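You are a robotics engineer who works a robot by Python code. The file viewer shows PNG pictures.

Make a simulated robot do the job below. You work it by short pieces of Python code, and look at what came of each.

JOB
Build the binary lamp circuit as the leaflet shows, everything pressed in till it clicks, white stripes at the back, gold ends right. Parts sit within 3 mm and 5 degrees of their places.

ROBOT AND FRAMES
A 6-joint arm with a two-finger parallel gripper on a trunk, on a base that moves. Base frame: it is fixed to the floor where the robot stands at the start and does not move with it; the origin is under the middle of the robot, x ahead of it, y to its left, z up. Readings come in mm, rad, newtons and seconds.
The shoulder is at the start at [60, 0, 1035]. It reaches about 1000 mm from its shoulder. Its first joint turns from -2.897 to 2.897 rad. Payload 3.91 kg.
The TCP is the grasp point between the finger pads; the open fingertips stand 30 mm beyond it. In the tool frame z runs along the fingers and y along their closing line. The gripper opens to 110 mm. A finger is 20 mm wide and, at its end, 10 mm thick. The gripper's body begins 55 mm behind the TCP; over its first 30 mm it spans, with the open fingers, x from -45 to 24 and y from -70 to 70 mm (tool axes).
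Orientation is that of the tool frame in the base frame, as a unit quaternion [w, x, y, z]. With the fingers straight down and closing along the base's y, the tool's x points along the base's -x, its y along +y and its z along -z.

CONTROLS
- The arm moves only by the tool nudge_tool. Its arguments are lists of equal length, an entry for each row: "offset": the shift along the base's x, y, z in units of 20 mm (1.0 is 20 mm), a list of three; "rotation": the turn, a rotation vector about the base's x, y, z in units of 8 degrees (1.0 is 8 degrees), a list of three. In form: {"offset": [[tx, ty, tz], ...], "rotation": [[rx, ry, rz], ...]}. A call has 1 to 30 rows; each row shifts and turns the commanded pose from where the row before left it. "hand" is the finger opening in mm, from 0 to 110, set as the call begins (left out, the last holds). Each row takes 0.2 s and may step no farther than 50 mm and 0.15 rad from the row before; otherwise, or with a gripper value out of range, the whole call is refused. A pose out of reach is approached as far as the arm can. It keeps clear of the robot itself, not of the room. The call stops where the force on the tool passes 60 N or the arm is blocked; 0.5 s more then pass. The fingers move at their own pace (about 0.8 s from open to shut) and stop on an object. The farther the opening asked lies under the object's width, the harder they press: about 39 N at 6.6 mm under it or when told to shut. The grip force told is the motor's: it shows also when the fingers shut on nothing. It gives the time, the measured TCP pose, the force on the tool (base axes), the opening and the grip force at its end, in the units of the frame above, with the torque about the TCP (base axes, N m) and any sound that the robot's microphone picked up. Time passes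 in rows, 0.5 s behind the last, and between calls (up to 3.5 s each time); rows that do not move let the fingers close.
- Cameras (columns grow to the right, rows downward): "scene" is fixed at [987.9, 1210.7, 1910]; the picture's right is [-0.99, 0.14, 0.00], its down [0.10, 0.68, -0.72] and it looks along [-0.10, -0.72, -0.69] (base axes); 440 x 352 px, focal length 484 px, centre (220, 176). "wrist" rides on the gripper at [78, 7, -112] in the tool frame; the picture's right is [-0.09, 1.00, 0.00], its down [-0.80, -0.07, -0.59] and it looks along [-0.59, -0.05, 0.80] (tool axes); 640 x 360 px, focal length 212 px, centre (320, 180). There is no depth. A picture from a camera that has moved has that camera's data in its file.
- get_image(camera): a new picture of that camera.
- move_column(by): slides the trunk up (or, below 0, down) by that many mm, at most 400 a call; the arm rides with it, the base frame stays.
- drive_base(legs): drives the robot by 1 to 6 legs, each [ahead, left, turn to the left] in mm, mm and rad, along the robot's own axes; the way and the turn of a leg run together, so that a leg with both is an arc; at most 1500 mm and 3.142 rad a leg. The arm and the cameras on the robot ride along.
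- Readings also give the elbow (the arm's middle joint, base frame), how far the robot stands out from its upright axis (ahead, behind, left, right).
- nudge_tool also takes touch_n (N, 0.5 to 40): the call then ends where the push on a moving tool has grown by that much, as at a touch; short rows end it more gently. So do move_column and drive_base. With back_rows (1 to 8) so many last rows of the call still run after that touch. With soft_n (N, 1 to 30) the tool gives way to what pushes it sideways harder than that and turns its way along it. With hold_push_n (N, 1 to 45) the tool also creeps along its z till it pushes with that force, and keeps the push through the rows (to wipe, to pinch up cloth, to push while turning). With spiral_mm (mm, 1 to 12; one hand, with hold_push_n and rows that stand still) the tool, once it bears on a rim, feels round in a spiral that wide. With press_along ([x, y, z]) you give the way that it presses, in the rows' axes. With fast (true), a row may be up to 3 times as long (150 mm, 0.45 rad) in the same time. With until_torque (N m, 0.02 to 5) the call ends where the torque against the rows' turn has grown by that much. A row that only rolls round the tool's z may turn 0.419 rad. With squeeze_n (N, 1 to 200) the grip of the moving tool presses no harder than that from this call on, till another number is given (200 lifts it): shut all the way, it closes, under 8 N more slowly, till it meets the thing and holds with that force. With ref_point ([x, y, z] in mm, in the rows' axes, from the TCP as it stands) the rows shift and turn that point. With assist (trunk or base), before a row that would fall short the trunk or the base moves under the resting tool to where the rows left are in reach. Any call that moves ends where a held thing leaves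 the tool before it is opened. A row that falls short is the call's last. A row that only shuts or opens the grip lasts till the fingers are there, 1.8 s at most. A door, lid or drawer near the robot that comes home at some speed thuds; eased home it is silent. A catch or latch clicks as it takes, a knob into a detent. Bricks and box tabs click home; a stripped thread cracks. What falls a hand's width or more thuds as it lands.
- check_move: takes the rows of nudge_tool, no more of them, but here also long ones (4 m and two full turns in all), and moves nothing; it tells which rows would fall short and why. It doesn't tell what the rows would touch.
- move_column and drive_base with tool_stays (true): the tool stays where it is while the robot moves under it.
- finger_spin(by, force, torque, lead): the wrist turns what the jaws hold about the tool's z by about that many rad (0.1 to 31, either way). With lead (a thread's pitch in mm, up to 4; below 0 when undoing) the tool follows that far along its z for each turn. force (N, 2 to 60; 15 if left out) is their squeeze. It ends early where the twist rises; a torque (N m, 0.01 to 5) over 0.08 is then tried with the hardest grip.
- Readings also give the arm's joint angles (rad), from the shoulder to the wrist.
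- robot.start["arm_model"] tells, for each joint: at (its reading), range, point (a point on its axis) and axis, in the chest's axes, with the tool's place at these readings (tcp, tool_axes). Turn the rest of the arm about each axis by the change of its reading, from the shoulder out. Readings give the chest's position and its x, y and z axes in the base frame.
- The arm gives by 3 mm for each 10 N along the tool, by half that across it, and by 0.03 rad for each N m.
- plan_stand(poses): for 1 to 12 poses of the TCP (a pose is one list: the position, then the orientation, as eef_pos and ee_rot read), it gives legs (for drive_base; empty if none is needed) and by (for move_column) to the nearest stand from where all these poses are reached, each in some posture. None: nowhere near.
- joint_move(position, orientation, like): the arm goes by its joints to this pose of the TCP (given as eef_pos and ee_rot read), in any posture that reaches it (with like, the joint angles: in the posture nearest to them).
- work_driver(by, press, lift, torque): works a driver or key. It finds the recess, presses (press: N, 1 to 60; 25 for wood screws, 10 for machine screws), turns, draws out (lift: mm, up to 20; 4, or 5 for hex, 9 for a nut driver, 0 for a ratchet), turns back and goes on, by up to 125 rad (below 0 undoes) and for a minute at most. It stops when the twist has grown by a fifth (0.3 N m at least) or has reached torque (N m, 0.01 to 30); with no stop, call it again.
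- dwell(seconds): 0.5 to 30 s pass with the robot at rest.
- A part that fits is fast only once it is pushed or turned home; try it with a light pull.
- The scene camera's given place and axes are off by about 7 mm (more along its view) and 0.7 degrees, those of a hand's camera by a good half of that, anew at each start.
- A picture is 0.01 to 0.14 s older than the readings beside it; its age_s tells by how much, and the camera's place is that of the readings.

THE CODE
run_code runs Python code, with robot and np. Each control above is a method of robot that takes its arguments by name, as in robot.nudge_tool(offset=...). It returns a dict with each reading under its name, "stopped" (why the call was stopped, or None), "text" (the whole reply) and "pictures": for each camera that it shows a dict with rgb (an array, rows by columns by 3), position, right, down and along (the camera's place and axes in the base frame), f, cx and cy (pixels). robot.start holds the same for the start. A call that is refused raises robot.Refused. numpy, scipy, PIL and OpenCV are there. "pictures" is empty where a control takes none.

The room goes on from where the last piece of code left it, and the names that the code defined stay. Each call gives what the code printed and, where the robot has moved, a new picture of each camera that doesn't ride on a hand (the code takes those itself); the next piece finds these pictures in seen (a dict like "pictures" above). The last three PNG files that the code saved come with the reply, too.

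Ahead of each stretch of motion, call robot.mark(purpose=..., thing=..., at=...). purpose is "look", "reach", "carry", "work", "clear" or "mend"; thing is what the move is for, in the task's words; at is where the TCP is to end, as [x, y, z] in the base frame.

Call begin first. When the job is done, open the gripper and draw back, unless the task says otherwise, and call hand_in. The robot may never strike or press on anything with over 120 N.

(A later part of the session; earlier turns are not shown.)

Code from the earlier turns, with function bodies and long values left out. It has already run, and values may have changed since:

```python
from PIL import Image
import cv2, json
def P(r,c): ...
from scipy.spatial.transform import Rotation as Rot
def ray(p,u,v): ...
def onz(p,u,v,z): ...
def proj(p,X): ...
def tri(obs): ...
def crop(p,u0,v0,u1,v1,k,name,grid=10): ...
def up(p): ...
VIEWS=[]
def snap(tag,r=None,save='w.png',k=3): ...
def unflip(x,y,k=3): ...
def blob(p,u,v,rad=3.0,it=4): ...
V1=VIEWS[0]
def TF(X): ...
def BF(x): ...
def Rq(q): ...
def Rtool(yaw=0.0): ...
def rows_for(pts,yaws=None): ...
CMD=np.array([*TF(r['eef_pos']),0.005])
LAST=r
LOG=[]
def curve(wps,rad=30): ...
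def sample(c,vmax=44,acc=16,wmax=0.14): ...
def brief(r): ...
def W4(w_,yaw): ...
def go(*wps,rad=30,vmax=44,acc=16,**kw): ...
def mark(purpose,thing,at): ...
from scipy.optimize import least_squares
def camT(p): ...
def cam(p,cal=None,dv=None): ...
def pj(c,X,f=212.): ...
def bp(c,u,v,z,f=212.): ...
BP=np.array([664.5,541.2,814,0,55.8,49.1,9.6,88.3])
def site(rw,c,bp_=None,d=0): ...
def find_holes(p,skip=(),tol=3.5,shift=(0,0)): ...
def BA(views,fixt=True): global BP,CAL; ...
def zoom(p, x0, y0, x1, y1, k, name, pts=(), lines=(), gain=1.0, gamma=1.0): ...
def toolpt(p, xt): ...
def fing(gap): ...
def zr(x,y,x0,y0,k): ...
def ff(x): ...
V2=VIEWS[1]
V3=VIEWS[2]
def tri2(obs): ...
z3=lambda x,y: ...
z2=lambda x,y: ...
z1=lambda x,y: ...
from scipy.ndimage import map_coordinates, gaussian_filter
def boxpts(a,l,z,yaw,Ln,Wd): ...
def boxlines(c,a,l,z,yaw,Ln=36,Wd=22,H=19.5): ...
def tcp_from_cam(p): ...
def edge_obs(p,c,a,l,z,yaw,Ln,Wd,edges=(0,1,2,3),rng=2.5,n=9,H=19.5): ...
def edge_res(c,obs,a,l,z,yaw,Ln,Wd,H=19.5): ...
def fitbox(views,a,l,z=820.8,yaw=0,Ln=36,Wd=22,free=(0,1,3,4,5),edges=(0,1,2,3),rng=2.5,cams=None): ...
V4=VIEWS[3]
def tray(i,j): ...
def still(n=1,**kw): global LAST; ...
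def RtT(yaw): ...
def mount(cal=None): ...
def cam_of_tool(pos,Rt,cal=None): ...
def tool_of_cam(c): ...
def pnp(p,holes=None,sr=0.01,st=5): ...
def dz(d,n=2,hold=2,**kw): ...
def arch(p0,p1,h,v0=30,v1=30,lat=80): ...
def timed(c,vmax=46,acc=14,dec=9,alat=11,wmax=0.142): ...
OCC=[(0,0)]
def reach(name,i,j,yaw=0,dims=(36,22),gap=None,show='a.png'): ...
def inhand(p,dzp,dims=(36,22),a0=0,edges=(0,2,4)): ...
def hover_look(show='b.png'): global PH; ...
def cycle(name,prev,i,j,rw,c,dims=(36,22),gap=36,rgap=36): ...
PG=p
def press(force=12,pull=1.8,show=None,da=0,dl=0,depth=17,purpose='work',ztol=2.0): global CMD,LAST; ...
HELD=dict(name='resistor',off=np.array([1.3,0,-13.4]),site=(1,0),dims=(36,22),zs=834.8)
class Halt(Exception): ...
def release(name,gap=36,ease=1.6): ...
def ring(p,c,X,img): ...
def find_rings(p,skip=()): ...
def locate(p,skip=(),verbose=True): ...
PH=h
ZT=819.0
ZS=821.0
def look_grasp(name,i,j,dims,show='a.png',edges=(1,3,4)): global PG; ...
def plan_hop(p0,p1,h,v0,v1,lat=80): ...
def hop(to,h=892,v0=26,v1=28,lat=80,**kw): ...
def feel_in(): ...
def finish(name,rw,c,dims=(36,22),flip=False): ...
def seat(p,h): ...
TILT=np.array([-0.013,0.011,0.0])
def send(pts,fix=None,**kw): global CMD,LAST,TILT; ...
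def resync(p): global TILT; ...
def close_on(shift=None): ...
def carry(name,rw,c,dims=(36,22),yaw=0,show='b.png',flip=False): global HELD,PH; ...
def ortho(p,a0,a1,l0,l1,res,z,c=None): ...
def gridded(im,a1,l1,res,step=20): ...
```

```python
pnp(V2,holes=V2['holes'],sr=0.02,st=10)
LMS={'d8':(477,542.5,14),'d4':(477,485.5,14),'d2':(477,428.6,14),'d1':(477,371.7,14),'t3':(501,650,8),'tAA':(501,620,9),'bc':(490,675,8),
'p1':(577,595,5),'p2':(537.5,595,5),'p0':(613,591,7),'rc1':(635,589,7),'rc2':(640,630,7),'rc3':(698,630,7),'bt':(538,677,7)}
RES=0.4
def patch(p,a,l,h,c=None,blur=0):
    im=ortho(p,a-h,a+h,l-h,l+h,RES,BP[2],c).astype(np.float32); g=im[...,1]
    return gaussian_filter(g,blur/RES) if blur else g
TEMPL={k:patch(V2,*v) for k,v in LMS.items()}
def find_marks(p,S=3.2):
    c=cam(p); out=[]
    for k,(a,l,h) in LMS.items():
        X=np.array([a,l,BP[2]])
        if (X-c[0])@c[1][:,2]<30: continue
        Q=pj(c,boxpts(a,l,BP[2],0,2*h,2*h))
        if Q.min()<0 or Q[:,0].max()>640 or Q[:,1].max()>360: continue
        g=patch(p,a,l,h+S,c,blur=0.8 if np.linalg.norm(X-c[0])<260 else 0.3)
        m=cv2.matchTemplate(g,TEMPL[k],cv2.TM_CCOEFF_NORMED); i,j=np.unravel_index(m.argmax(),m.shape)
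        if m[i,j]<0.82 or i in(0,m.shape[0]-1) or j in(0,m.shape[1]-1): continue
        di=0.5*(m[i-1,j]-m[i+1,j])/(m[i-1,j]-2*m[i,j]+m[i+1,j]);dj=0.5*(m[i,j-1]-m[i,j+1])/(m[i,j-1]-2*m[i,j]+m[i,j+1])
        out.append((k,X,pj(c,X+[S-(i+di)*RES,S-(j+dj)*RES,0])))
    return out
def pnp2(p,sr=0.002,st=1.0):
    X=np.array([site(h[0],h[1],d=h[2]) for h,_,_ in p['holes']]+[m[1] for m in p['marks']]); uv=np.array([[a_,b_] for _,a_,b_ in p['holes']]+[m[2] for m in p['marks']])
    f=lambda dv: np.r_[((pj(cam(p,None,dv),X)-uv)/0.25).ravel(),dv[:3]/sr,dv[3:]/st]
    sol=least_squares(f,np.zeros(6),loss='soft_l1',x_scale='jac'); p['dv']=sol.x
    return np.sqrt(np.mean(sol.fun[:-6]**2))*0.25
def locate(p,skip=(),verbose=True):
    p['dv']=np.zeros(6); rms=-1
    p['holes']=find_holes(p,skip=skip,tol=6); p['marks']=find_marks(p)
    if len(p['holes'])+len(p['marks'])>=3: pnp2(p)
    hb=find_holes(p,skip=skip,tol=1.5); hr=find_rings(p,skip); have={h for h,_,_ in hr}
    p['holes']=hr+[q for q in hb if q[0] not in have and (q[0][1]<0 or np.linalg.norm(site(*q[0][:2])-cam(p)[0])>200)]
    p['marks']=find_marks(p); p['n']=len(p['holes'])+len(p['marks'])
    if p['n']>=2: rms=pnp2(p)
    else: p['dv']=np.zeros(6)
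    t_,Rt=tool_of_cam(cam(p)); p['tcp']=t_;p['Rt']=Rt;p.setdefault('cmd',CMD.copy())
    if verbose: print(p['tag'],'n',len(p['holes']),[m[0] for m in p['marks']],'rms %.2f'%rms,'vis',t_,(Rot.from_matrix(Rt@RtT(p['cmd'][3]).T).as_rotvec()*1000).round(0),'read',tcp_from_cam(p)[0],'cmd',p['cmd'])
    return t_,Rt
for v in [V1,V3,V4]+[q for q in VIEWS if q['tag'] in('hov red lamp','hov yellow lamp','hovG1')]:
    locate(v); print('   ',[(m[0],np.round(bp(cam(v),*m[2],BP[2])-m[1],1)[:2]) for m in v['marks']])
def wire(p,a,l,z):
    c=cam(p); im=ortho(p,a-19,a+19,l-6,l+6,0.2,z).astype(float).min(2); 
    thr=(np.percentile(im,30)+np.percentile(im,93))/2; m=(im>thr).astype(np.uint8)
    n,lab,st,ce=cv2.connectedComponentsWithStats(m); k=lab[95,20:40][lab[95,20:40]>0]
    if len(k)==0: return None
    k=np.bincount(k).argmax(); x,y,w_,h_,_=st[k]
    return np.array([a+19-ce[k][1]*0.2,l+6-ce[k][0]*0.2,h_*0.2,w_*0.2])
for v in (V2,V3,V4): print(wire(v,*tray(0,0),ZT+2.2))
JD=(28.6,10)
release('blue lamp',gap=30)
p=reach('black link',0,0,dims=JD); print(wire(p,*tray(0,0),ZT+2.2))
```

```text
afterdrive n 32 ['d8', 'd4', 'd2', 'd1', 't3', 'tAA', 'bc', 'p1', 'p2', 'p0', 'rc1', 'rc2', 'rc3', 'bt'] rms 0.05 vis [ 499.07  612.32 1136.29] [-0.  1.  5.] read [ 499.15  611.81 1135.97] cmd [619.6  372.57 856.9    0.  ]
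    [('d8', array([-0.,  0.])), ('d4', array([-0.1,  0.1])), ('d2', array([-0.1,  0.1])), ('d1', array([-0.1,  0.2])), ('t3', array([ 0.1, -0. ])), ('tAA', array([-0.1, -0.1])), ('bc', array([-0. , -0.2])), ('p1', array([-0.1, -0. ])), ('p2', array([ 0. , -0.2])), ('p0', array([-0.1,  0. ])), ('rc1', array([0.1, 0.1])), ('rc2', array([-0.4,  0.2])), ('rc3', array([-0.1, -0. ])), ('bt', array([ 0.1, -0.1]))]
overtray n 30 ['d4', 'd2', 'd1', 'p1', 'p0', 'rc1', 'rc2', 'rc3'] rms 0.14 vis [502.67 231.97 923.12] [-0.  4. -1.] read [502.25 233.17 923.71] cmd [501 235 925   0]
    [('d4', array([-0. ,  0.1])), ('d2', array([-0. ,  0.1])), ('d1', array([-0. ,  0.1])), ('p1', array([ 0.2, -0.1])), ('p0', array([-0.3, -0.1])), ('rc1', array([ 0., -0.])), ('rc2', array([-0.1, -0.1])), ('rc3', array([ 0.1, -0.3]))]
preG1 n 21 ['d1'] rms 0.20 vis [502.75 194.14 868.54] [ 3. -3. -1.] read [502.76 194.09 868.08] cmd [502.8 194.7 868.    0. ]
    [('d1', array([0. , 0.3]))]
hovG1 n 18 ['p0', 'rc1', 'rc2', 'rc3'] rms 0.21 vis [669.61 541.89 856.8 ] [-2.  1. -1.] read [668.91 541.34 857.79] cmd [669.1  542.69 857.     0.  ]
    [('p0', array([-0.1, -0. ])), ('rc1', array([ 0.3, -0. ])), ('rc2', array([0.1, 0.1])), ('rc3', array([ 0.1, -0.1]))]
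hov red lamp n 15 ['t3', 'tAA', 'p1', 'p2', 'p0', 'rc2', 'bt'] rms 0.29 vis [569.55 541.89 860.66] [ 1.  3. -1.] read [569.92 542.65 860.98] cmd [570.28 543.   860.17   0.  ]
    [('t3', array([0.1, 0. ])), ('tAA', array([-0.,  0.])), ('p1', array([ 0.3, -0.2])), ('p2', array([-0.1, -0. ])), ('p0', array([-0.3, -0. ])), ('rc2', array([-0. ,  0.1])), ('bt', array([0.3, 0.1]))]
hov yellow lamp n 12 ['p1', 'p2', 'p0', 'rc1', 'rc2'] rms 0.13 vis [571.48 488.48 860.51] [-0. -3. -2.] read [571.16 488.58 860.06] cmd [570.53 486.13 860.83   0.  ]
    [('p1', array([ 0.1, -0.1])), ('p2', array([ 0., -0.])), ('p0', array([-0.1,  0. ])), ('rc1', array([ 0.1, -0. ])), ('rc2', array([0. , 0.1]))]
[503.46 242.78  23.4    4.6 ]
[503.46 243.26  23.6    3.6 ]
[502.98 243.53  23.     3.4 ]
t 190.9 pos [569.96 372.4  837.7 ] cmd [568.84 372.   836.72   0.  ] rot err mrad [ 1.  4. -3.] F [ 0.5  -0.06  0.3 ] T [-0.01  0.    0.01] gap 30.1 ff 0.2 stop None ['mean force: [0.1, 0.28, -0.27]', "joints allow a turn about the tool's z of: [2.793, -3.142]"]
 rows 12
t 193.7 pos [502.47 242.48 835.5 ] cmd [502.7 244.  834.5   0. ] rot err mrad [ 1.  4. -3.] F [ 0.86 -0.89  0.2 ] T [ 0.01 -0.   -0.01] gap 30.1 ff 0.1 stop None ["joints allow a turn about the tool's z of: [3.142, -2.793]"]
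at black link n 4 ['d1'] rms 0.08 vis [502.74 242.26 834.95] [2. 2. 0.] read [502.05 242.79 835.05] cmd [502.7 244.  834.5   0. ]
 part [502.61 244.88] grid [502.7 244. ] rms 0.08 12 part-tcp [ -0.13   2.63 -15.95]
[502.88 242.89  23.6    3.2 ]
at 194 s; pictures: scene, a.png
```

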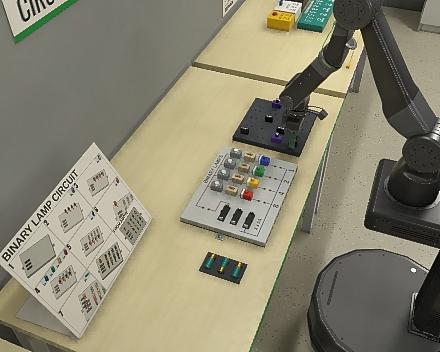

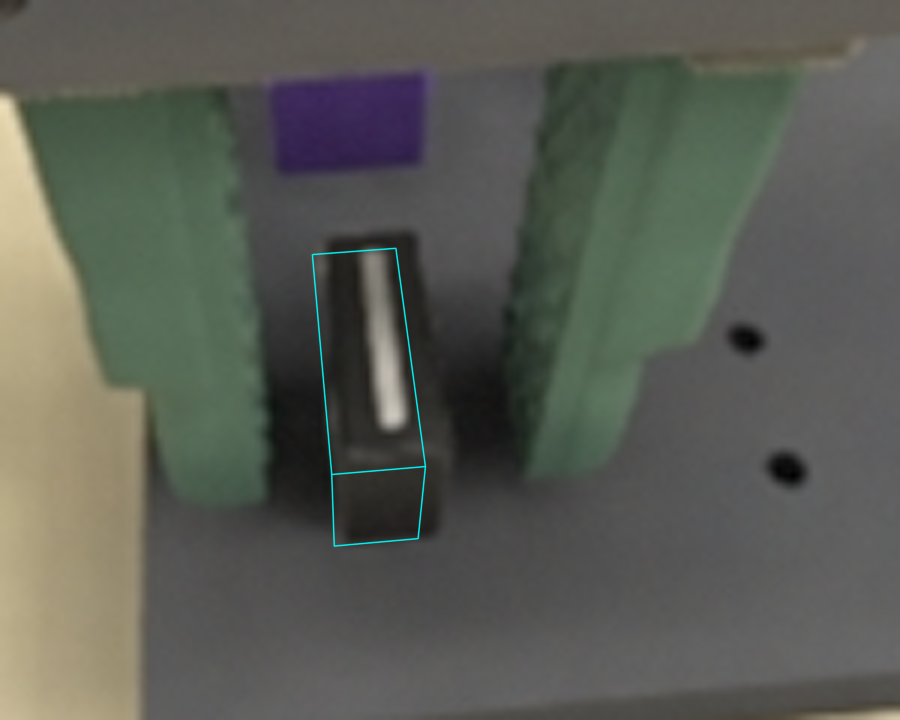

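```python
def set_wire(p,i,j):
    w_=wire(p,*tray(i,j),ZT+2.2); print(' wire',w_)
    if w_ is None or not 21<w_[2]<26: raise Halt('wire')
    p['part']=np.array([w_[0]-0.2,w_[1],ZT,0,*JD]); print(' part-tcp',p['part'][:3]-p['tcp'])
    p['im']=zoom(p,260,140,410,260,6,None,lines=boxlines(cam(p),*p['part'][:4],*JD),gamma=0.8)
def carry(name,rw,c,dims=(36,22),yaw=0,show='b.png',flip=False):
    global HELD,PH
    r=close_on()
    p=snap('grip '+name,r,save=None); t_,Rt=locate(p,skip=OCC)
    off=PG['part'][:3]-(t_+PG['tcp'])/2; off[2]=PG['part'][2]-(t_[2]+PG['tcp'][2])/2
    if flip: off[0]=-off[0]
    HELD=dict(name=name,off=off,site=(rw,c),dims=dims,zs=ZS+0.2-off[2]); print(' held',off,'seat z',HELD['zs'])
    if r['finger_gap']<dims[1]-4 or r['finger_gap']>dims[1]+1.5: raise Halt('bad grip')
    S_=site(rw,c); mark('carry',name,(S_[0],S_[1],HELD['zs']))
    r=hop((S_[0]-off[0],S_[1]+0.2,HELD['zs']+23,yaw),h=896,v0=24,v1=12)
    if 'heard' in r or r['stopped']: raise Halt('carry')
    p=hover_look(show)
    e4,rms,n=inhand(p,off[2],dims,off[0],(4,))
    if dims[1]<15:
        t_=p['tcp']; w_=wire(p,t_[0]+off[0],t_[1],t_[2]+off[2]+2.2); print(' wire in hand',None if w_ is None else w_-[t_[0],t_[1],0,0])
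        if w_ is not None and 21<w_[2]<26 and abs(w_[0]-t_[0]-off[0])<1.8: off[0]=0.6*(w_[0]-t_[0]-0.2)+0.4*off[0]
    elif n>=5 and abs(e4-off[0])<1.6: off[0]=0.7*e4+0.3*off[0]+0.1
    else: print(' edge not trusted')
    return p
def finish(name,rw,c,dims=(36,22),flip=False):
    p=PG; h=carry(name,rw,c,dims,show=None,flip=flip); S_=site(rw,c)
    if h['n']<3 or np.linalg.norm(h['tcp'][:2]-S_[:2])>5.5:
        Image.fromarray(VIEWS[-1]['rgb'][::-1,::-1]).save('a.png'); print('HALT at hover'); return False
    return seat(p,h)
set_wire(PG,0,0)
ok=finish('black link',3,0,JD)
```

```text
wire [502.88 242.89  23.6    3.2 ]
 part-tcp [ -0.06   0.64 -15.95]
t 194.5 pos [502.1  242.72 835.8 ] cmd [502.7 244.  834.5   0. ] rot err mrad [ 0.  6. -3.] F [-0.58  0.82 -0.2 ] T [-0.04  0.01 -0.05] gap 10.8 ff 39.4 stop None ['mean force: [-0.28, -0.03, -0.01]', "joints allow a turn about the tool's z of: [3.142, -2.793]"]
grip black link n 4 ['d1'] rms 0.13 vis [502.52 242.77 834.96] [2. 3. 0.] read [501.68 243.05 835.35] cmd [502.7 244.  834.5   0. ]
 held [  0.05   0.38 -15.96] seat z 837.1554984301926
 rows 14
t 197.7 pos [517.42 543.91 860.  ] cmd [518.55 542.9  860.16   0.  ] rot err mrad [-1. -2. -3.] F [ 0.15 -1.07 -1.  ] T [ 0.03 -0.01  0.  ] gap 10.8 ff 39.0 stop None ["joints allow a turn about the tool's z of: [2.443, -3.491]"]
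hov black link n 6 ['d8', 'd4', 'd2', 'd1', 't3', 'tAA', 'bc', 'p1', 'p2', 'bt'] rms 0.12 vis [517.4  543.57 860.68] [-1. -2. -0.] read [518.6  543.68 860.46] cmd [518.55 542.9  860.16   0.  ]
 site [518.6  542.7  799.62] inhand [array([2.43, 0.09, 9.  ]), array([1.14, 0.72, 6.  ]), array([0.36, 0.1 , 9.  ])]
 wire in hand [ 0.79 -0.22 23.6   3.4 ]
 err [ 0.83 -0.87]
t 198.3 pos [519.18 545.27 855.7 ] cmd [519.13 542.29 854.63   0.  ] rot err mrad [-1. -2. -3.] F [ 0.58 -0.01 -0.6 ] T [0.01 0.   0.01] gap 10.8 ff 39.0 stop None ["joints allow a turn about the tool's z of: [2.443, -3.491]"]
low black link n 6 ['d8', 'd4', 'd2', 'd1', 't3', 'tAA', 'bc', 'p1', 'p2', 'bt'] rms 0.13 vis [518.82 543.48 854.12] [-1. -2. -0.] read [518.69 544.84 854.77] cmd [519.13 542.29 854.63   0.  ]
 err now [-0.59 -0.78]
t 202.1 pos [519.12 542.35 838.5 ] cmd [519.13 542.29 854.63   0.  ] rot err mrad [-1.  4. -1.] F [-2.76 -2.62  2.7 ] T [-0.04  0.03 -0.02] gap 10.8 ff 38.5 stop stopped in row 3: it sank and bears again, or is held from two sides; the commanded pose is now the measured one ['mean force: [-2.02, 0.9, 4.06]', "joints allow a turn about the tool's z of: [2.443, -3.491]", 'the tool went since the first touch: [-0.1, 0.1, -0.8]', 'heard: snap', 'stopped in row 3: it sank and bears again, or is held from two sides; the commanded pose is now the measured one']
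spiral black link n 6 ['d8', 'd4', 'd2', 'd1', 't3', 'tAA', 'bc', 'p2'] rms 0.11 vis [517.85 543.   837.19] [ 1.  3. -0.] read [517.93 544.19 836.83] cmd [519.13 542.29 854.63   0.  ]
t 202.8 pos [519.12 542.35 838.5 ] cmd [517.85 543.   839.39   0.  ] rot err mrad [-1.  4. -1.] F [-3.13  0.63 -5.3 ] T [ 0.02  0.03 -0.02] gap 10.8 ff 38.5 stop None ['mean force: [-2.19, 2.68, -5.57]', "joints allow a turn about the tool's z of: [2.443, -3.491]"]
pull black link n 6 ['d8', 'd4', 'd2', 'd1', 't3', 'tAA', 'bc', 'p2', 'bt'] rms 0.12 vis [517.92 542.99 837.11] [ 2.  5. -1.] read [517.93 544.12 836.75] cmd [517.85 543.   839.39   0.  ]
 FEEL snap True
 tool-site [-0.68  0.28 37.49] off [  0.37   0.38 -15.96]
at 203 s; pictures: scene, cyc_3_0.png
```

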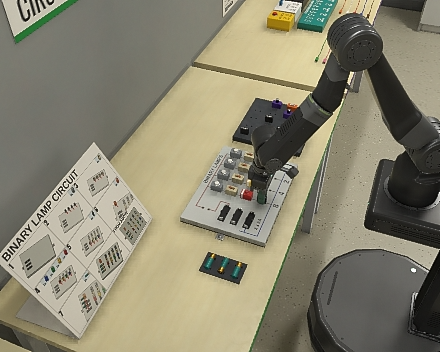

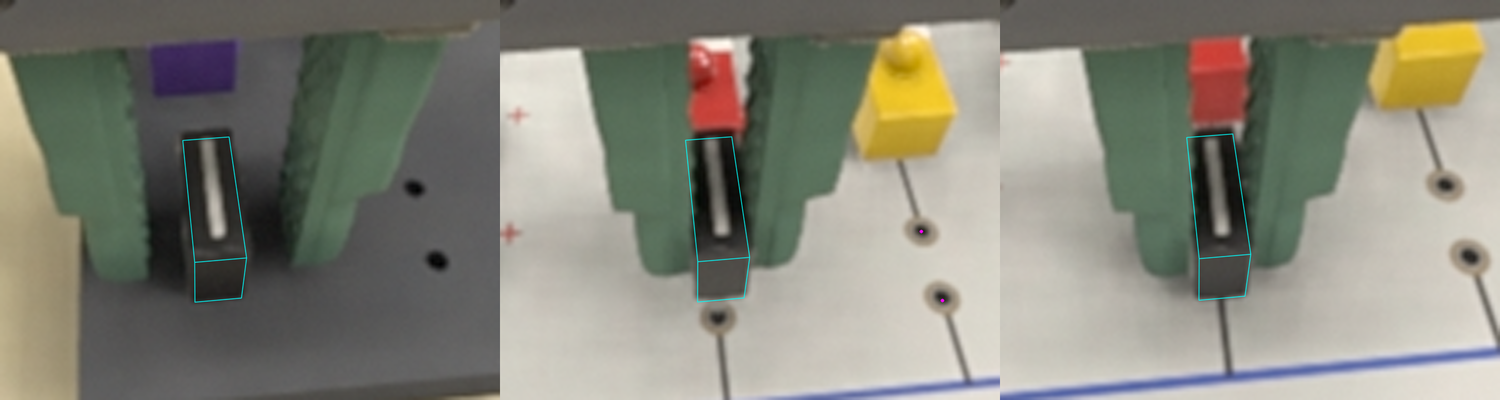

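```python
JD=(28.6,11.5)
def feel_in():
    name,dims,zs=HELD['name'],HELD['dims'],HELD['zs']; S_=site(*HELD['site'])
    r=still(3,hold_push_n=14,spiral_mm=3); heard=str(r.get('heard'))
    p=snap('spiral '+name,r,save=None); t_,Rt=locate(p,skip=OCC+[HELD['site']]); resync(p)
    ok='snap' in heard and 'pop' not in heard and abs(t_[2]-zs-0.3)<2
    if ok:
        r=dz(2.0,1,2); p=snap('pull '+name,r,save=None); t2,Rt=locate(p,skip=OCC+[HELD['site']],verbose=False)
        ok='heard' not in r and r['mean force'][2]<-0.8 and abs(t2[2]-t_[2])<0.4
    p['im']=zoom(p,260,140,410,260,6,None,lines=boxlines(cam(p),S_[0],S_[1],ZS,0,*dims,H=20.5),gamma=0.8)
    print(' FEEL',heard,ok)
    if ok: OCC.append(HELD['site'])
    return ok
def link(i,j,c):
    release('black link',gap=30)
    p=reach('black link',i,j,dims=JD,show=None); set_wire(p,i,j)
    e=p['part'][:3]-p['tcp']
    if abs(e[0])>3.2 or abs(e[1])>3.2: Image.fromarray(p['im']).save('a.png'); raise Halt('grasp')
    return finish('black link',3,c,JD)
ok=link(1,1,1)
if ok: ok=link(2,2,2)
```

```text
t 203.7 pos [519.66 544.62 838.3 ] cmd [517.85 543.   837.79   0.  ] rot err mrad [ 2.  9. -3.] F [ 0.37 -1.05  0.1 ] T [0.03 0.01 0.03] gap 29.8 ff 0.1 stop None ['mean force: [0.17, -0.15, 0.38]', "joints allow a turn about the tool's z of: [2.443, -3.491]"]
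 rows 16
t 208.0 pos [562.87 192.28 834.4 ] cmd [562.75 194.   834.5    0.  ] rot err mrad [ 2. -1. -1.] F [ 0.13 -0.62  0.3 ] T [-0.01  0.03  0.01] gap 29.8 ff 0.0 stop None ["joints allow a turn about the tool's z of: [3.142, -2.618]"]
at black link n 1 [] rms -1.00 vis [562.88 192.59 833.56] [ 4. -2. -1.] read [562.88 192.59 833.56] cmd [562.75 194.   834.5    0.  ]
 part [561.13 193.71] grid [562.75 194.  ] rms 0.45 24 part-tcp [ -1.75   1.12 -14.56]
 wire [561.28 193.73  23.     3.2 ]
 part-tcp [ -1.8    1.14 -14.56]
t 208.8 pos [562.41 192.48 834.7 ] cmd [562.75 194.   834.5    0.  ] rot err mrad [ 2. -1. -1.] F [0.35 1.01 0.3 ] T [0.03 0.01 0.03] gap 10.8 ff 38.7 stop None ['mean force: [-0.07, -0.05, 0.06]', "joints allow a turn about the tool's z of: [3.142, -2.618]"]
grip black link n 1 [] rms -1.00 vis [562.49 192.74 833.88] [ 4. -1. -1.] read [562.49 192.74 833.88] cmd [562.75 194.   834.5    0.  ]
 held [ -1.61   1.06 -14.72] seat z 835.9171521386395
 rows 14
t 212.5 pos [519.33 486.55 857.7 ] cmd [520.09 486.03 858.92   0.  ] rot err mrad [ 1. -2. -1.] F [ 0.23  0.6  -0.8 ] T [-0.01  0.03  0.02] gap 10.8 ff 39.3 stop None ["joints allow a turn about the tool's z of: [2.618, -3.316]"]
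hov black link n 4 ['d8', 'd4', 'd2', 'd1', 't3', 'tAA', 'bc', 'p1', 'p2'] rms 0.14 vis [519.18 487.56 857.28] [ 3. -2. -0.] read [519.46 488.2  857.67] cmd [520.09 486.03 858.92   0.  ]
 site [518.48 485.83 799.62] inhand [array([0.84, 0.09, 9.  ]), array([-0.25,  0.57,  6.  ]), array([-1.26,  0.05,  9.  ])]
 wire in hand [-1.26 -0.21 23.2   3.6 ]
 err [ 0.82 -1.72]
t 213.3 pos [521.47 485.82 855.7 ] cmd [520.66 484.83 855.55   0.  ] rot err mrad [ 1. -2. -1.] F [ 0.5  -0.06  0.2 ] T [-0.   -0.04  0.02] gap 10.8 ff 39.4 stop None ["joints allow a turn about the tool's z of: [2.618, -3.316]"]
low black link n 4 ['d8', 'd4', 'd2', 'd1', 't3', 'tAA', 'bc', 'p1', 'p2'] rms 0.14 vis [521.27 485.99 854.83] [ 4. -2. -0.] read [521.75 487.19 855.36] cmd [520.66 484.83 855.55   0.  ]
 err now [-1.27 -0.15]
t 217.1 pos [519.36 486.68 836.4 ] cmd [520.66 484.83 855.55   0.  ] rot err mrad [-4. -1. -3.] F [-2.42 -1.62  1.6 ] T [ 0.03 -0.07  0.06] gap 10.8 ff 38.6 stop stopped in row 3: it sank and bears again, or is held from two sides; the commanded pose is now the measured one ['mean force: [-0.95, -0.14, 5.89]', "joints allow a turn about the tool's z of: [2.618, -3.316]", 'the tool went since the first touch: [-1.7, 0.9, -15.5]', 'heard: snap', 'stopped in row 3: it sank and bears again, or is held from two sides; the commanded pose is now the measured one']
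spiral black link n 4 ['d8', 'd4', 'd2', 'd1', 't3', 'tAA', 'bc', 'p2'] rms 0.09 vis [519.16 486.16 836.2 ] [-3.  0. -1.] read [520.36 486.84 836.9 ] cmd [520.66 484.83 855.55   0.  ]
t 217.8 pos [519.36 486.68 836.4 ] cmd [519.16 486.16 838.2    0.  ] rot err mrad [-6.  0. -3.] F [-1.95 -0.43 -4.2 ] T [ 0.05 -0.05  0.02] gap 10.8 ff 39.2 stop None ['mean force: [-3.0, -0.54, -3.58]', "joints allow a turn about the tool's z of: [2.618, -3.316]"]
 FEEL snap True
 tool-site [ 0.66  0.32 36.59] off [ -1.52   1.06 -14.72]
t 218.7 pos [521.69 486.64 837.7 ] cmd [519.16 486.16 836.6    0.  ] rot err mrad [-6.  0. -3.] F [0.38 0.34 0.5 ] T [ 0.    0.01 -0.03] gap 30.0 ff 0.0 stop None ['mean force: [-0.77, -0.01, -0.08]', "joints allow a turn about the tool's z of: [2.618, -3.316]"]
 rows 16
t 223.1 pos [623.38 144.11 835.8 ] cmd [622.8 144.  834.5   0. ] rot err mrad [-4. -1. -3.] F [ 0.46 -0.2  -0.8 ] T [-0.02 -0.    0.  ] gap 30.0 ff 0.2 stop None ["joints allow a turn about the tool's z of: [3.316, -2.618]"]
at black link n 0 [] rms -1.00 vis [623.36 143.92 834.49] [-3.  0. -2.] read [623.36 143.92 834.49] cmd [622.8 144.  834.5   0. ]
 part [622.1  143.79] grid [622.8 144. ] rms 0.25 15 part-tcp [ -1.27  -0.12 -15.49]
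 wire [622.23 142.45  23.4    3.2 ]
 part-tcp [ -1.33  -1.47 -15.49]
t 223.9 pos [624.88 142.89 835.  ] cmd [622.8  142.97 834.5    0.  ] rot err mrad [-4.  1. -3.] F [-0.11  0.4   0.8 ] T [-0.01 -0.02  0.01] gap 10.7 ff 39.4 stop None ['mean force: [-0.39, 0.43, 0.52]', "joints allow a turn about the tool's z of: [3.316, -2.618]"]
grip black link n 0 [] rms -1.00 vis [624.7  143.16 833.95] [-3.  1. -1.] read [624.7  143.16 833.95] cmd [622.8  142.97 834.5    0.  ]
 held [ -2.    -1.09 -15.22] seat z 836.4161915461224
 rows 14
t 227.8 pos [523.25 429.08 859.9 ] cmd [520.36 429.16 859.42   0.  ] rot err mrad [-4.  1. -3.] F [-0.25  0.43  0.1 ] T [-0.01 -0.    0.02] gap 10.7 ff 39.1 stop None ["joints allow a turn about the tool's z of: [2.618, -3.142]"]
hov black link n 3 ['d8', 'd4', 'd2', 'd1', 't3', 'tAA', 'p1', 'p2', 'rc2'] rms 0.11 vis [522.2  430.03 858.84] [-2.  1. -0.] read [522.6  428.94 858.45] cmd [520.36 429.16 859.42   0.  ]
 site [518.36 428.96 799.62] inhand [array([-0.26,  0.07,  9.  ]), array([-0.8 ,  0.33,  6.  ]), array([-2.23,  0.11,  9.  ])]
 wire in hand [-2.61 -0.21 23.2   3.6 ]
 err [-1.36 -1.06]
t 228.5 pos [520.86 429.43 855.2 ] cmd [519.41 428.42 854.99   0.  ] rot err mrad [-4.  1. -3.] F [0.57 0.21 0.  ] T [ 0.    0.01 -0.01] gap 10.7 ff 39.3 stop None ["joints allow a turn about the tool's z of: [2.618, -3.142]"]
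low black link n 3 ['d8', 'd4', 'd2', 'd1', 'tAA', 'p1', 'p2', 'rc2'] rms 0.16 vis [519.78 428.97 854.86] [-3.  1. -1.] read [520.57 427.49 854.94] cmd [519.41 428.42 854.99   0.  ]
 err now [ 1.06 -0.01]
t 231.6 pos [520.21 428.95 837.2 ] cmd [519.41 428.42 854.99   0.  ] rot err mrad [-1.  2. -1.] F [-2.11 -1.55  2.9 ] T [-0.03  0.03  0.01] gap 10.4 ff 39.1 stop stopped in row 3: it sank and bears again, or is held from two sides; the commanded pose is now the measured one ['mean force: [-0.04, 0.37, 3.86]', "joints allow a turn about the tool's z of: [2.618, -3.142]", 'the tool went since the first touch: [0.0, 0.1, -0.8]', 'heard: snap', 'stopped in row 3: it sank and bears again, or is held from two sides; the commanded pose is now the measured one']
spiral black link n 3 ['d8', 'd4', 'd2', 'd1', 'tAA', 'p1', 'p2', 'rc2'] rms 0.11 vis [519.99 429.02 836.81] [ 2.  3. -1.] read [519.99 429.66 836.8 ] cmd [519.41 428.42 854.99   0.  ]
t 232.2 pos [520.13 428.9  837.2 ] cmd [519.99 429.02 838.81   0.  ] rot err mrad [ 2.  1. -1.] F [ 0.38  0.34 -4.5 ] T [-0.02 -0.    0.  ] gap 10.4 ff 39.0 stop None ['mean force: [-0.47, 0.3, -4.14]', "joints allow a turn about the tool's z of: [2.618, -3.142]"]
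 FEEL snap True
 tool-site [ 1.6   0.04 37.23] off [ -2.48  -1.09 -15.22]
at 232 s; pictures: scene, cyc_3_1.png, cyc_3_2.png
```

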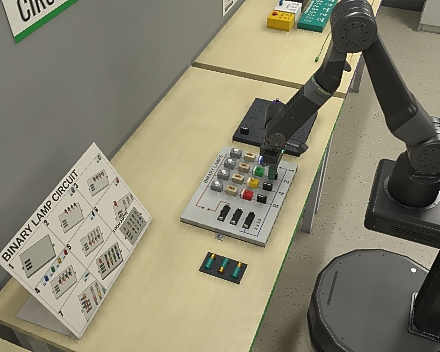

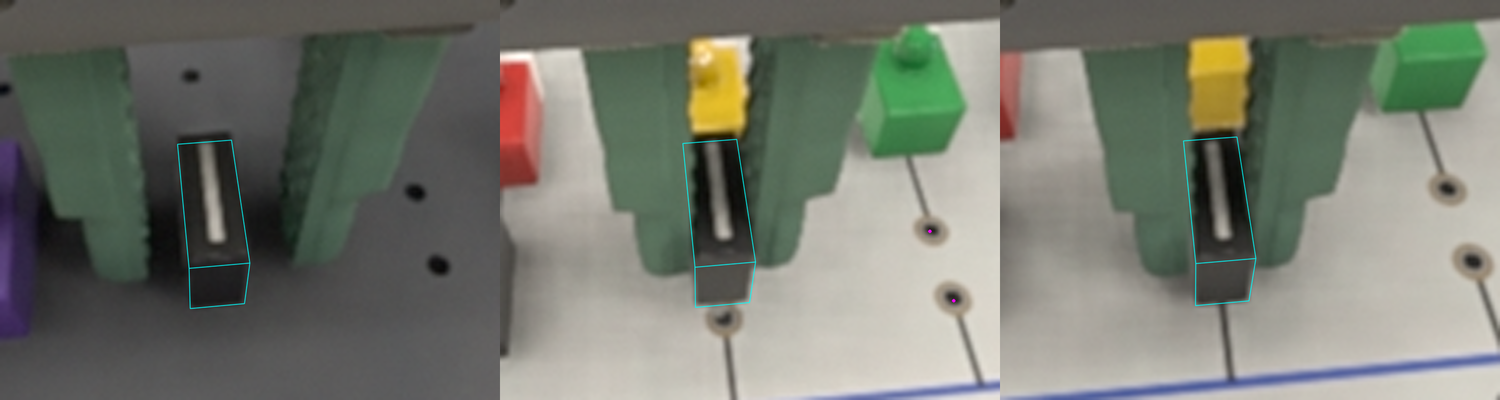

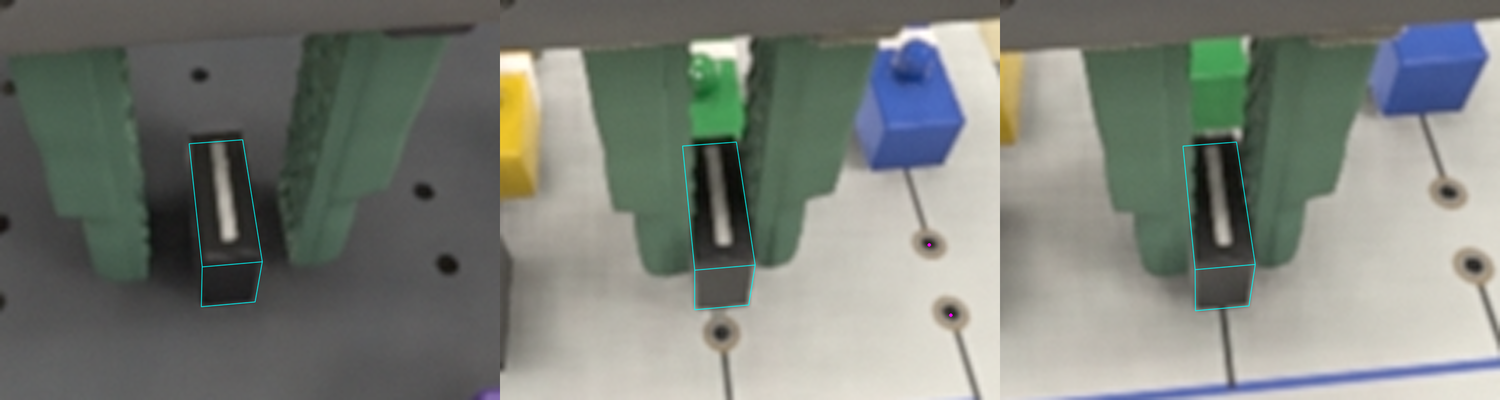

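```python
def seat(p,h):
    name=HELD['name']; rw,c=HELD['site']; S_=site(rw,c)
    if HELD['dims'][1]<15: HELD['off'][0]+=0.6
    err=S_[:2]-[HELD['off'][0],0]-h['tcp'][:2]; print(' err',err)
    mark('work',name,(S_[0],S_[1],HELD['zs']))
    if np.linalg.norm(err)>1.0:
        tg=CMD.copy(); tg[:2]+=[0.45,0.8]*err; tg[2]-=h['tcp'][2]-(HELD['zs']+18)
        send([CMD.copy(),CMD+(tg-CMD)*[0.8,0.8,0.5,0],tg])
        q=snap('low '+name,LAST,save=None); t_,_=locate(q,skip=OCC+[(rw,c)],verbose=False); print(' err now',S_[:2]-[HELD['off'][0],0]-t_[:2])
    ok=feel_in(); print(' tool-site',VIEWS[-1]['tcp']-S_,'off',HELD['off'])
    Image.fromarray(np.hstack([p['im'],h['im'],VIEWS[-1]['im']])).resize((1500,400),Image.LANCZOS).save('cyc_%d_%d.png'%(rw,c))
    return ok
ok=link(3,0,3)
if ok:
    release('black link',gap=36)
    p=reach('orange fuse block',1,4)
```

```text
t 233.1 pos [520.26 428.86 837.6 ] cmd [519.99 429.02 837.21   0.  ] rot err mrad [-1.  2. -1.] F [ 0.21 -0.57  0.1 ] T [ 0.01  0.02 -0.02] gap 29.7 ff 0.0 stop None ['mean force: [0.03, 0.27, -0.32]', "joints allow a turn about the tool's z of: [2.618, -3.142]"]
 rows 14
t 236.9 pos [683.5  243.06 833.8 ] cmd [682.85 244.   834.5    0.  ] rot err mrad [ 1.  2. -1.] F [ 0.32 -0.16  0.  ] T [ 0.06 -0.    0.02] gap 29.7 ff 0.0 stop None ["joints allow a turn about the tool's z of: [3.142, -2.793]"]
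at black link n 0 [] rms -1.00 vis [682.82 243.55 833.34] [ 3.  4. -1.] read [682.82 243.55 833.34] cmd [682.85 244.   834.5    0.  ]
 part [681.15 244.02] grid [682.85 244.  ] rms 0.54 17 part-tcp [ -1.68   0.47 -14.34]
 wire [680.35 242.87  22.2    3.  ]
 part-tcp [ -2.68  -0.67 -14.34]
t 237.7 pos [683.96 242.06 832.8 ] cmd [682.85 244.   834.5    0.  ] rot err mrad [ 1.  2. -1.] F [0.57 1.02 0.  ] T [-0.03 -0.01 -0.04] gap 10.9 ff 38.5 stop None ['mean force: [-0.07, -0.05, 0.34]', "joints allow a turn about the tool's z of: [3.142, -2.793]"]
grip black link n 0 [] rms -1.00 vis [683.93 242.83 832.65] [ 4.  4. -1.] read [683.93 242.83 832.65] cmd [682.85 244.   834.5    0.  ]
 held [ -3.23  -0.31 -13.99] seat z 835.1948417891931
 rows 12
t 240.4 pos [519.99 373.48 858.3 ] cmd [521.47 372.29 858.19   0.  ] rot err mrad [-1.  4. -1.] F [ 0.84 -0.67 -0.5 ] T [-0.    0.01  0.  ] gap 10.9 ff 39.3 stop None ["joints allow a turn about the tool's z of: [2.793, -3.142]"]
hov black link n 2 ['d8', 'd4', 'd2', 'd1', 'p1', 'p2', 'p0', 'rc1', 'rc2', 'rc3'] rms 0.11 vis [520.28 373.67 857.7 ] [ 2.  4. -0.] read [520.47 374.01 857.71] cmd [521.47 372.29 858.19   0.  ]
 site [518.24 372.09 799.62] inhand [array([-1.66,  0.1 ,  3.  ]), array([-3.4,  0. ,  1. ]), array([-1.33,  0.12,  9.  ])]
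 wire in hand [-2.09 -0.26 23.2   3.4 ]
 err [ 0.02 -1.58]
t 241.1 pos [521.2  371.98 853.  ] cmd [521.48 371.03 853.69   0.  ] rot err mrad [ 1.  4. -1.] F [-0.11 -0.41 -0.1 ] T [ 0.01  0.   -0.01] gap 10.9 ff 39.0 stop None ["joints allow a turn about the tool's z of: [2.793, -3.142]"]
 err now [-1.32 -0.34]
t 245.9 pos [519.14 371.95 836.3 ] cmd [521.48 371.03 853.69   0.  ] rot err mrad [-1.  2. -1.] F [-3.27 -0.73  1.9 ] T [-0.04 -0.08  0.01] gap 10.9 ff 38.5 stop stopped in row 3: it sank and bears again, or is held from two sides; the commanded pose is now the measured one ['mean force: [-0.57, 0.14, 6.51]', "joints allow a turn about the tool's z of: [2.793, -3.142]", 'the tool went since the first touch: [-2.2, 1.1, -15.5]', 'heard: snap', 'stopped in row 3: it sank and bears again, or is held from two sides; the commanded pose is now the measured one']
spiral black link n 2 ['d8', 'd4', 'd2', 'd1', 'p1', 'p2', 'rc1', 'rc2', 'rc3'] rms 0.14 vis [519.17 372.07 834.93] [ 2.  3. -1.] read [519.11 372.04 835.03] cmd [521.48 371.03 853.69   0.  ]
t 246.6 pos [519.14 371.95 836.3 ] cmd [519.17 372.07 836.93   0.  ] rot err mrad [-1.  2. -1.] F [-2.78  0.83 -6.7 ] T [-0.04 -0.08  0.02] gap 10.9 ff 38.9 stop None ['mean force: [-2.16, 1.52, -3.62]', "joints allow a turn about the tool's z of: [2.793, -3.142]"]
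 FEEL snap True
 tool-site [ 0.94 -0.02 35.31] off [ -2.07  -0.31 -13.99]
t 247.5 pos [519.69 371.8  835.5 ] cmd [519.17 372.07 835.33   0.  ] rot err mrad [-1.  2. -1.] F [ 0.05 -0.89 -0.9 ] T [-0.01  0.    0.  ] gap 36.2 ff 0.0 stop None ['mean force: [-0.16, -0.08, 0.0]', "joints allow a turn about the tool's z of: [2.793, -3.142]"]
 rows 16
t 251.1 pos [565.02  44.89 836.3 ] cmd [562.75  44.   834.5    0.  ] rot err mrad [ 1.  4. -1.] F [-0.84  0.67 -0.6 ] T [0.01 0.03 0.02] gap 36.2 ff 0.1 stop None ["joints allow a turn about the tool's z of: [3.491, -2.443]"]
at orange fuse block n 0 [] rms -1.00 vis [567.53  43.94 835.54] [ 3.  3. -1.] read [567.53  43.94 835.54] cmd [562.75  44.   834.5    0.  ]
 part [564.2   42.42] grid [562.75  44.  ] rms 0.32 27 part-tcp [ -3.33  -1.52 -16.54]
at 251 s; pictures: scene, cyc_3_3.png, a.png
```

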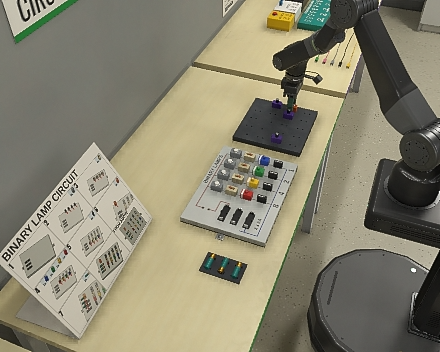

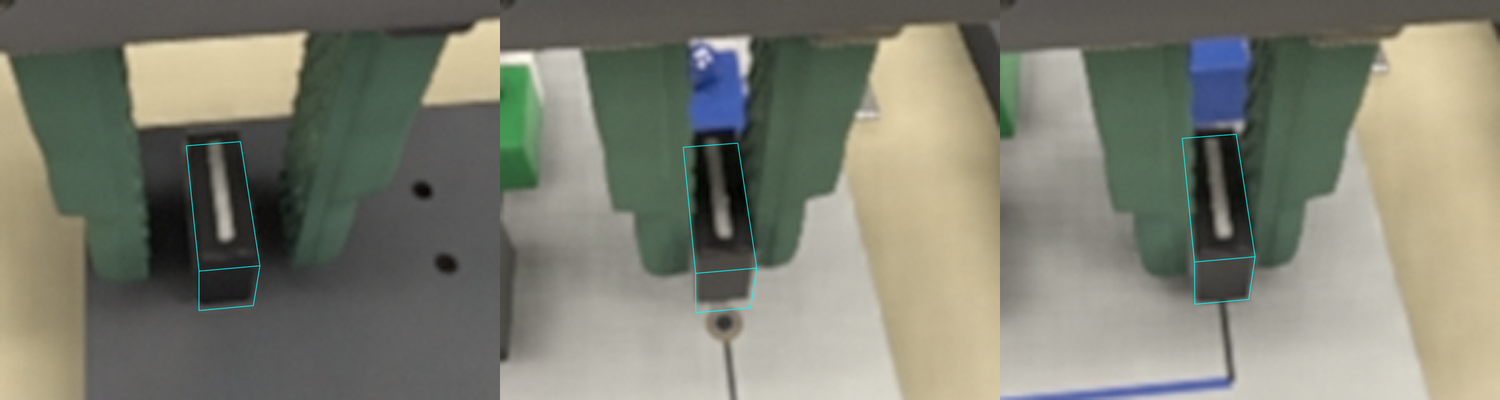

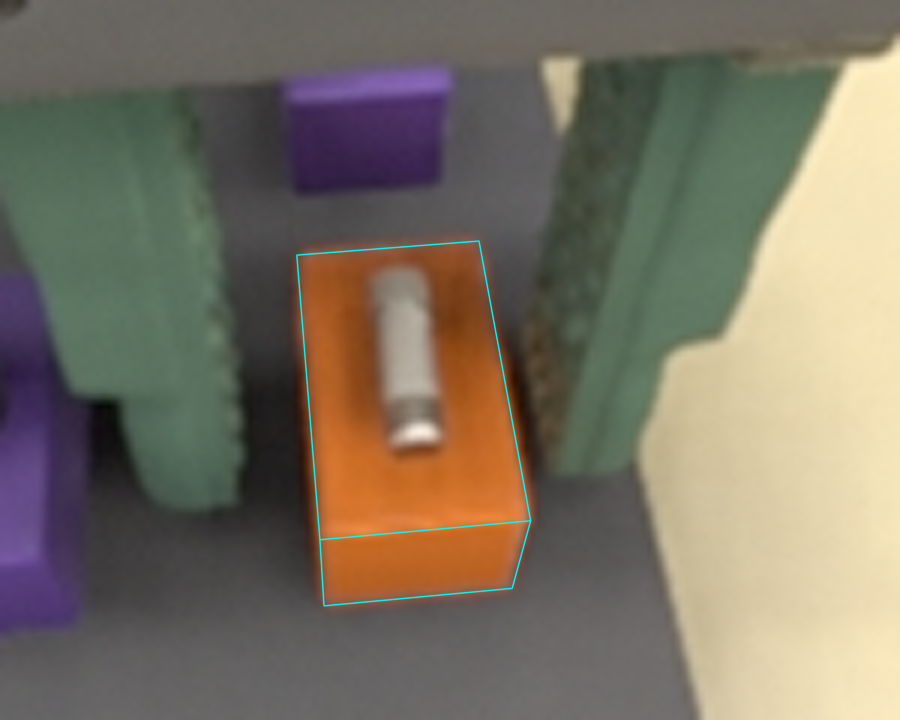

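```python
ok=finish('orange fuse block',0,-1)
p=VIEWS[-3]; print(p['tag'])
Image.fromarray(p['rgb'][::-1,::-1]).resize((1920,1080),Image.BICUBIC).save('w.png')
```

```text
t 251.7 pos [561.83  42.02 834.4 ] cmd [562.75  42.94 834.5    0.  ] rot err mrad [ 1. -2. -3.] F [-0.04 -0.14  0.3 ] T [-0.01 -0.   -0.02] gap 20.4 ff 39.0 stop None ['mean force: [-0.01, -0.1, 0.0]', "joints allow a turn about the tool's z of: [3.491, -2.443]"]
grip orange fuse block n 0 [] rms -1.00 vis [563.47  43.71 833.88] [ 1.  0. -1.] read [563.47  43.71 833.88] cmd [562.75  42.94 834.5    0.  ]
 held [ -1.3   -1.41 -15.71] seat z 836.9105315423114
 rows 21
t 257.0 pos [671.63 631.6  860.6 ] cmd [670.03 632.67 859.91   0.  ] rot err mrad [-1. -2. -3.] F [-0.32 -0.65  0.6 ] T [ 0.01  0.02 -0.01] gap 20.7 ff 38.5 stop None ["joints allow a turn about the tool's z of: [2.443, -3.491]"]
hov orange fuse block n 0 ['p0', 'rc1', 'rc2'] rms 0.11 vis [671.15 632.05 859.55] [-1. -1. -1.] read [671.55 631.66 860.18] cmd [670.03 632.67 859.91   0.  ]
 site [668.73 632.47 799.62] inhand [array([-1.47,  0.09,  9.  ]), array([0.54, 0.36, 9.  ]), array([-1.36,  0.42,  9.  ])]
 err [-1.18  0.43]
t 257.9 pos [670.28 630.94 855.8 ] cmd [669.5  633.02 855.27   0.  ] rot err mrad [-1. -2. -3.] F [-1.07 -0.15  0.3 ] T [ 0.    0.   -0.01] gap 20.7 ff 39.0 stop None ["joints allow a turn about the tool's z of: [2.443, -3.491]"]
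 err now [-0.11  1.37]
t 261.4 pos [671.57 631.91 837.4 ] cmd [669.5  633.02 855.27   0.  ] rot err mrad [-2. -1. -3.] F [-1.24 -1.86  1.6 ] T [-0.   -0.06  0.03] gap 20.7 ff 38.7 stop stopped in row 3: it sank and bears again, or is held from two sides; the commanded pose is now the measured one ['mean force: [1.01, 1.89, 3.81]', "joints allow a turn about the tool's z of: [2.443, -3.491]", 'the tool went since the first touch: [0.3, 0.3, -0.8]', 'heard: snap', 'stopped in row 3: it sank and bears again, or is held from two sides; the commanded pose is now the measured one']
spiral orange fuse block n 0 ['p0', 'rc1', 'rc2'] rms 0.13 vis [670.1  632.4  835.75] [-0.  0. -2.] read [670.46 632.84 836.52] cmd [669.5  633.02 855.27   0.  ]
t 262.1 pos [671.57 631.91 837.4 ] cmd [670.1  632.4  837.75   0.  ] rot err mrad [ 1. -2. -3.] F [-4.6  -0.22 -1.1 ] T [ 0.1  -0.23 -0.06] gap 20.7 ff 39.1 stop None ['mean force: [-3.68, 0.89, -1.53]', "joints allow a turn about the tool's z of: [2.443, -3.491]"]
 FEEL snap True
 tool-site [ 1.4  -0.08 36.1 ] off [ -1.24  -1.41 -15.71]
low orange fuse block
at 262 s; pictures: scene, cyc_0_-1.png, w.png
```

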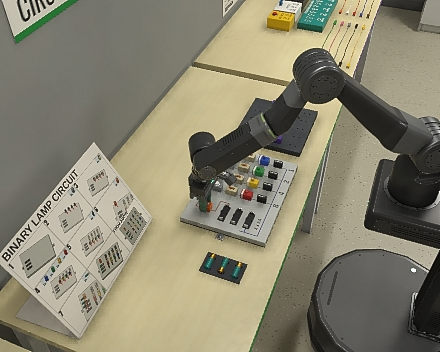

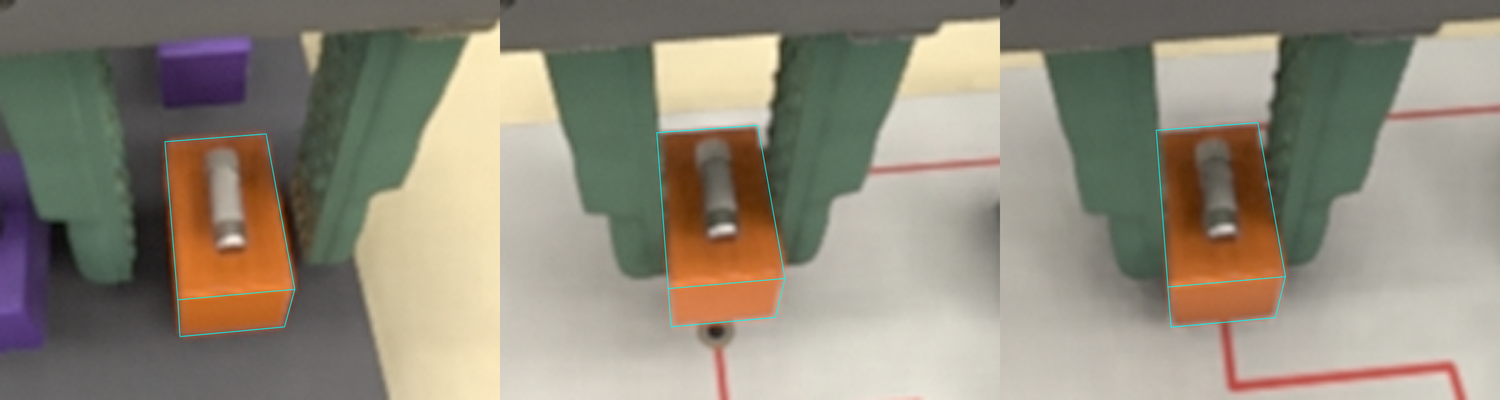

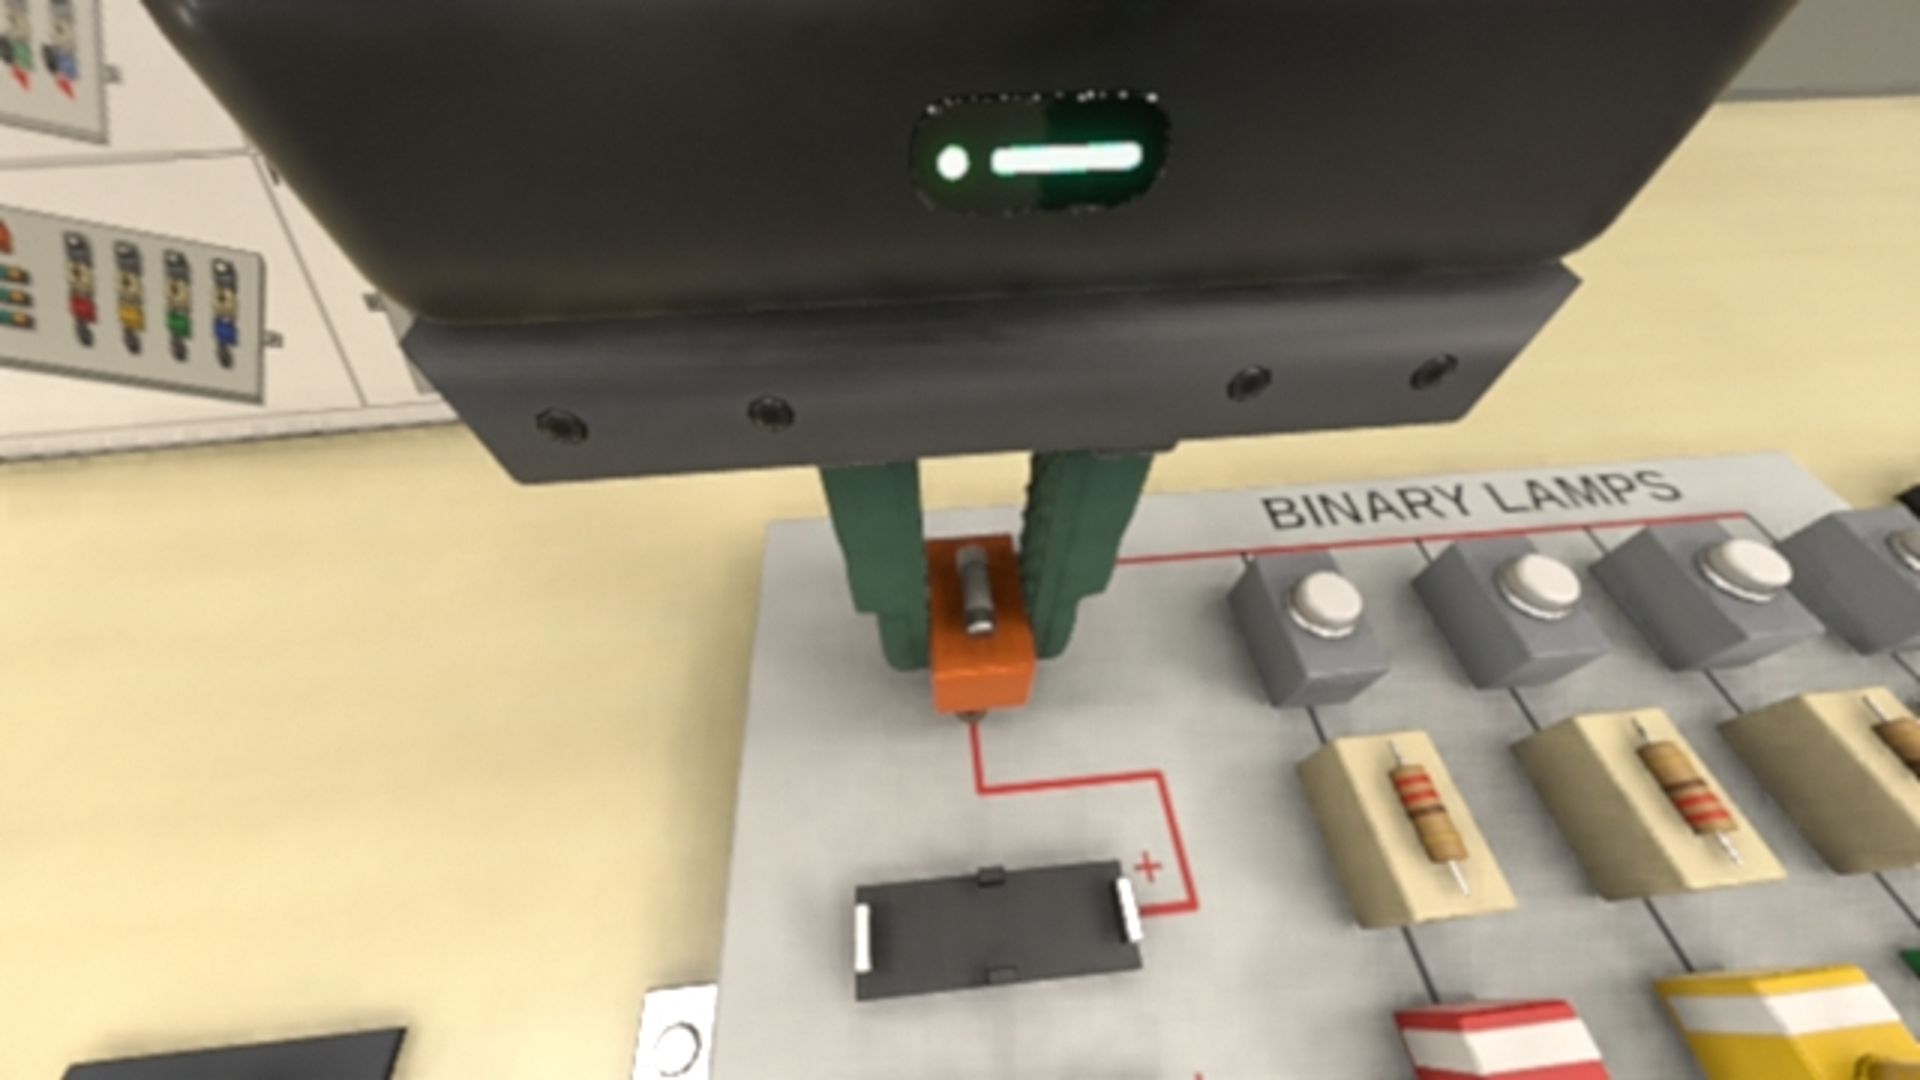

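```python
def vw(tag,n=0): return [q for q in VIEWS if q['tag']==tag][n]
Va=vw('low orange fuse block'); Vb=vw('spiral red'); Vc=vw('spiral black link'); Vd=vw('pull orange fuse block')
def zg(p,x0,y0,x1,y1,k,name,**kw):
    im=zoom(p,x0,y0,x1,y1,k,None,**kw); Image.fromarray(im).save(name)
zg(Vd,260,270,440,360,10,'a.png',gamma=0.6)
zg(Vb,90,160,270,340,8,'b.png',gamma=0.6)
zg(Vc,0,140,270,300,7,'c.png',gamma=0.6)
```

```text
at 262 s; pictures: a.png, b.png, c.png
```

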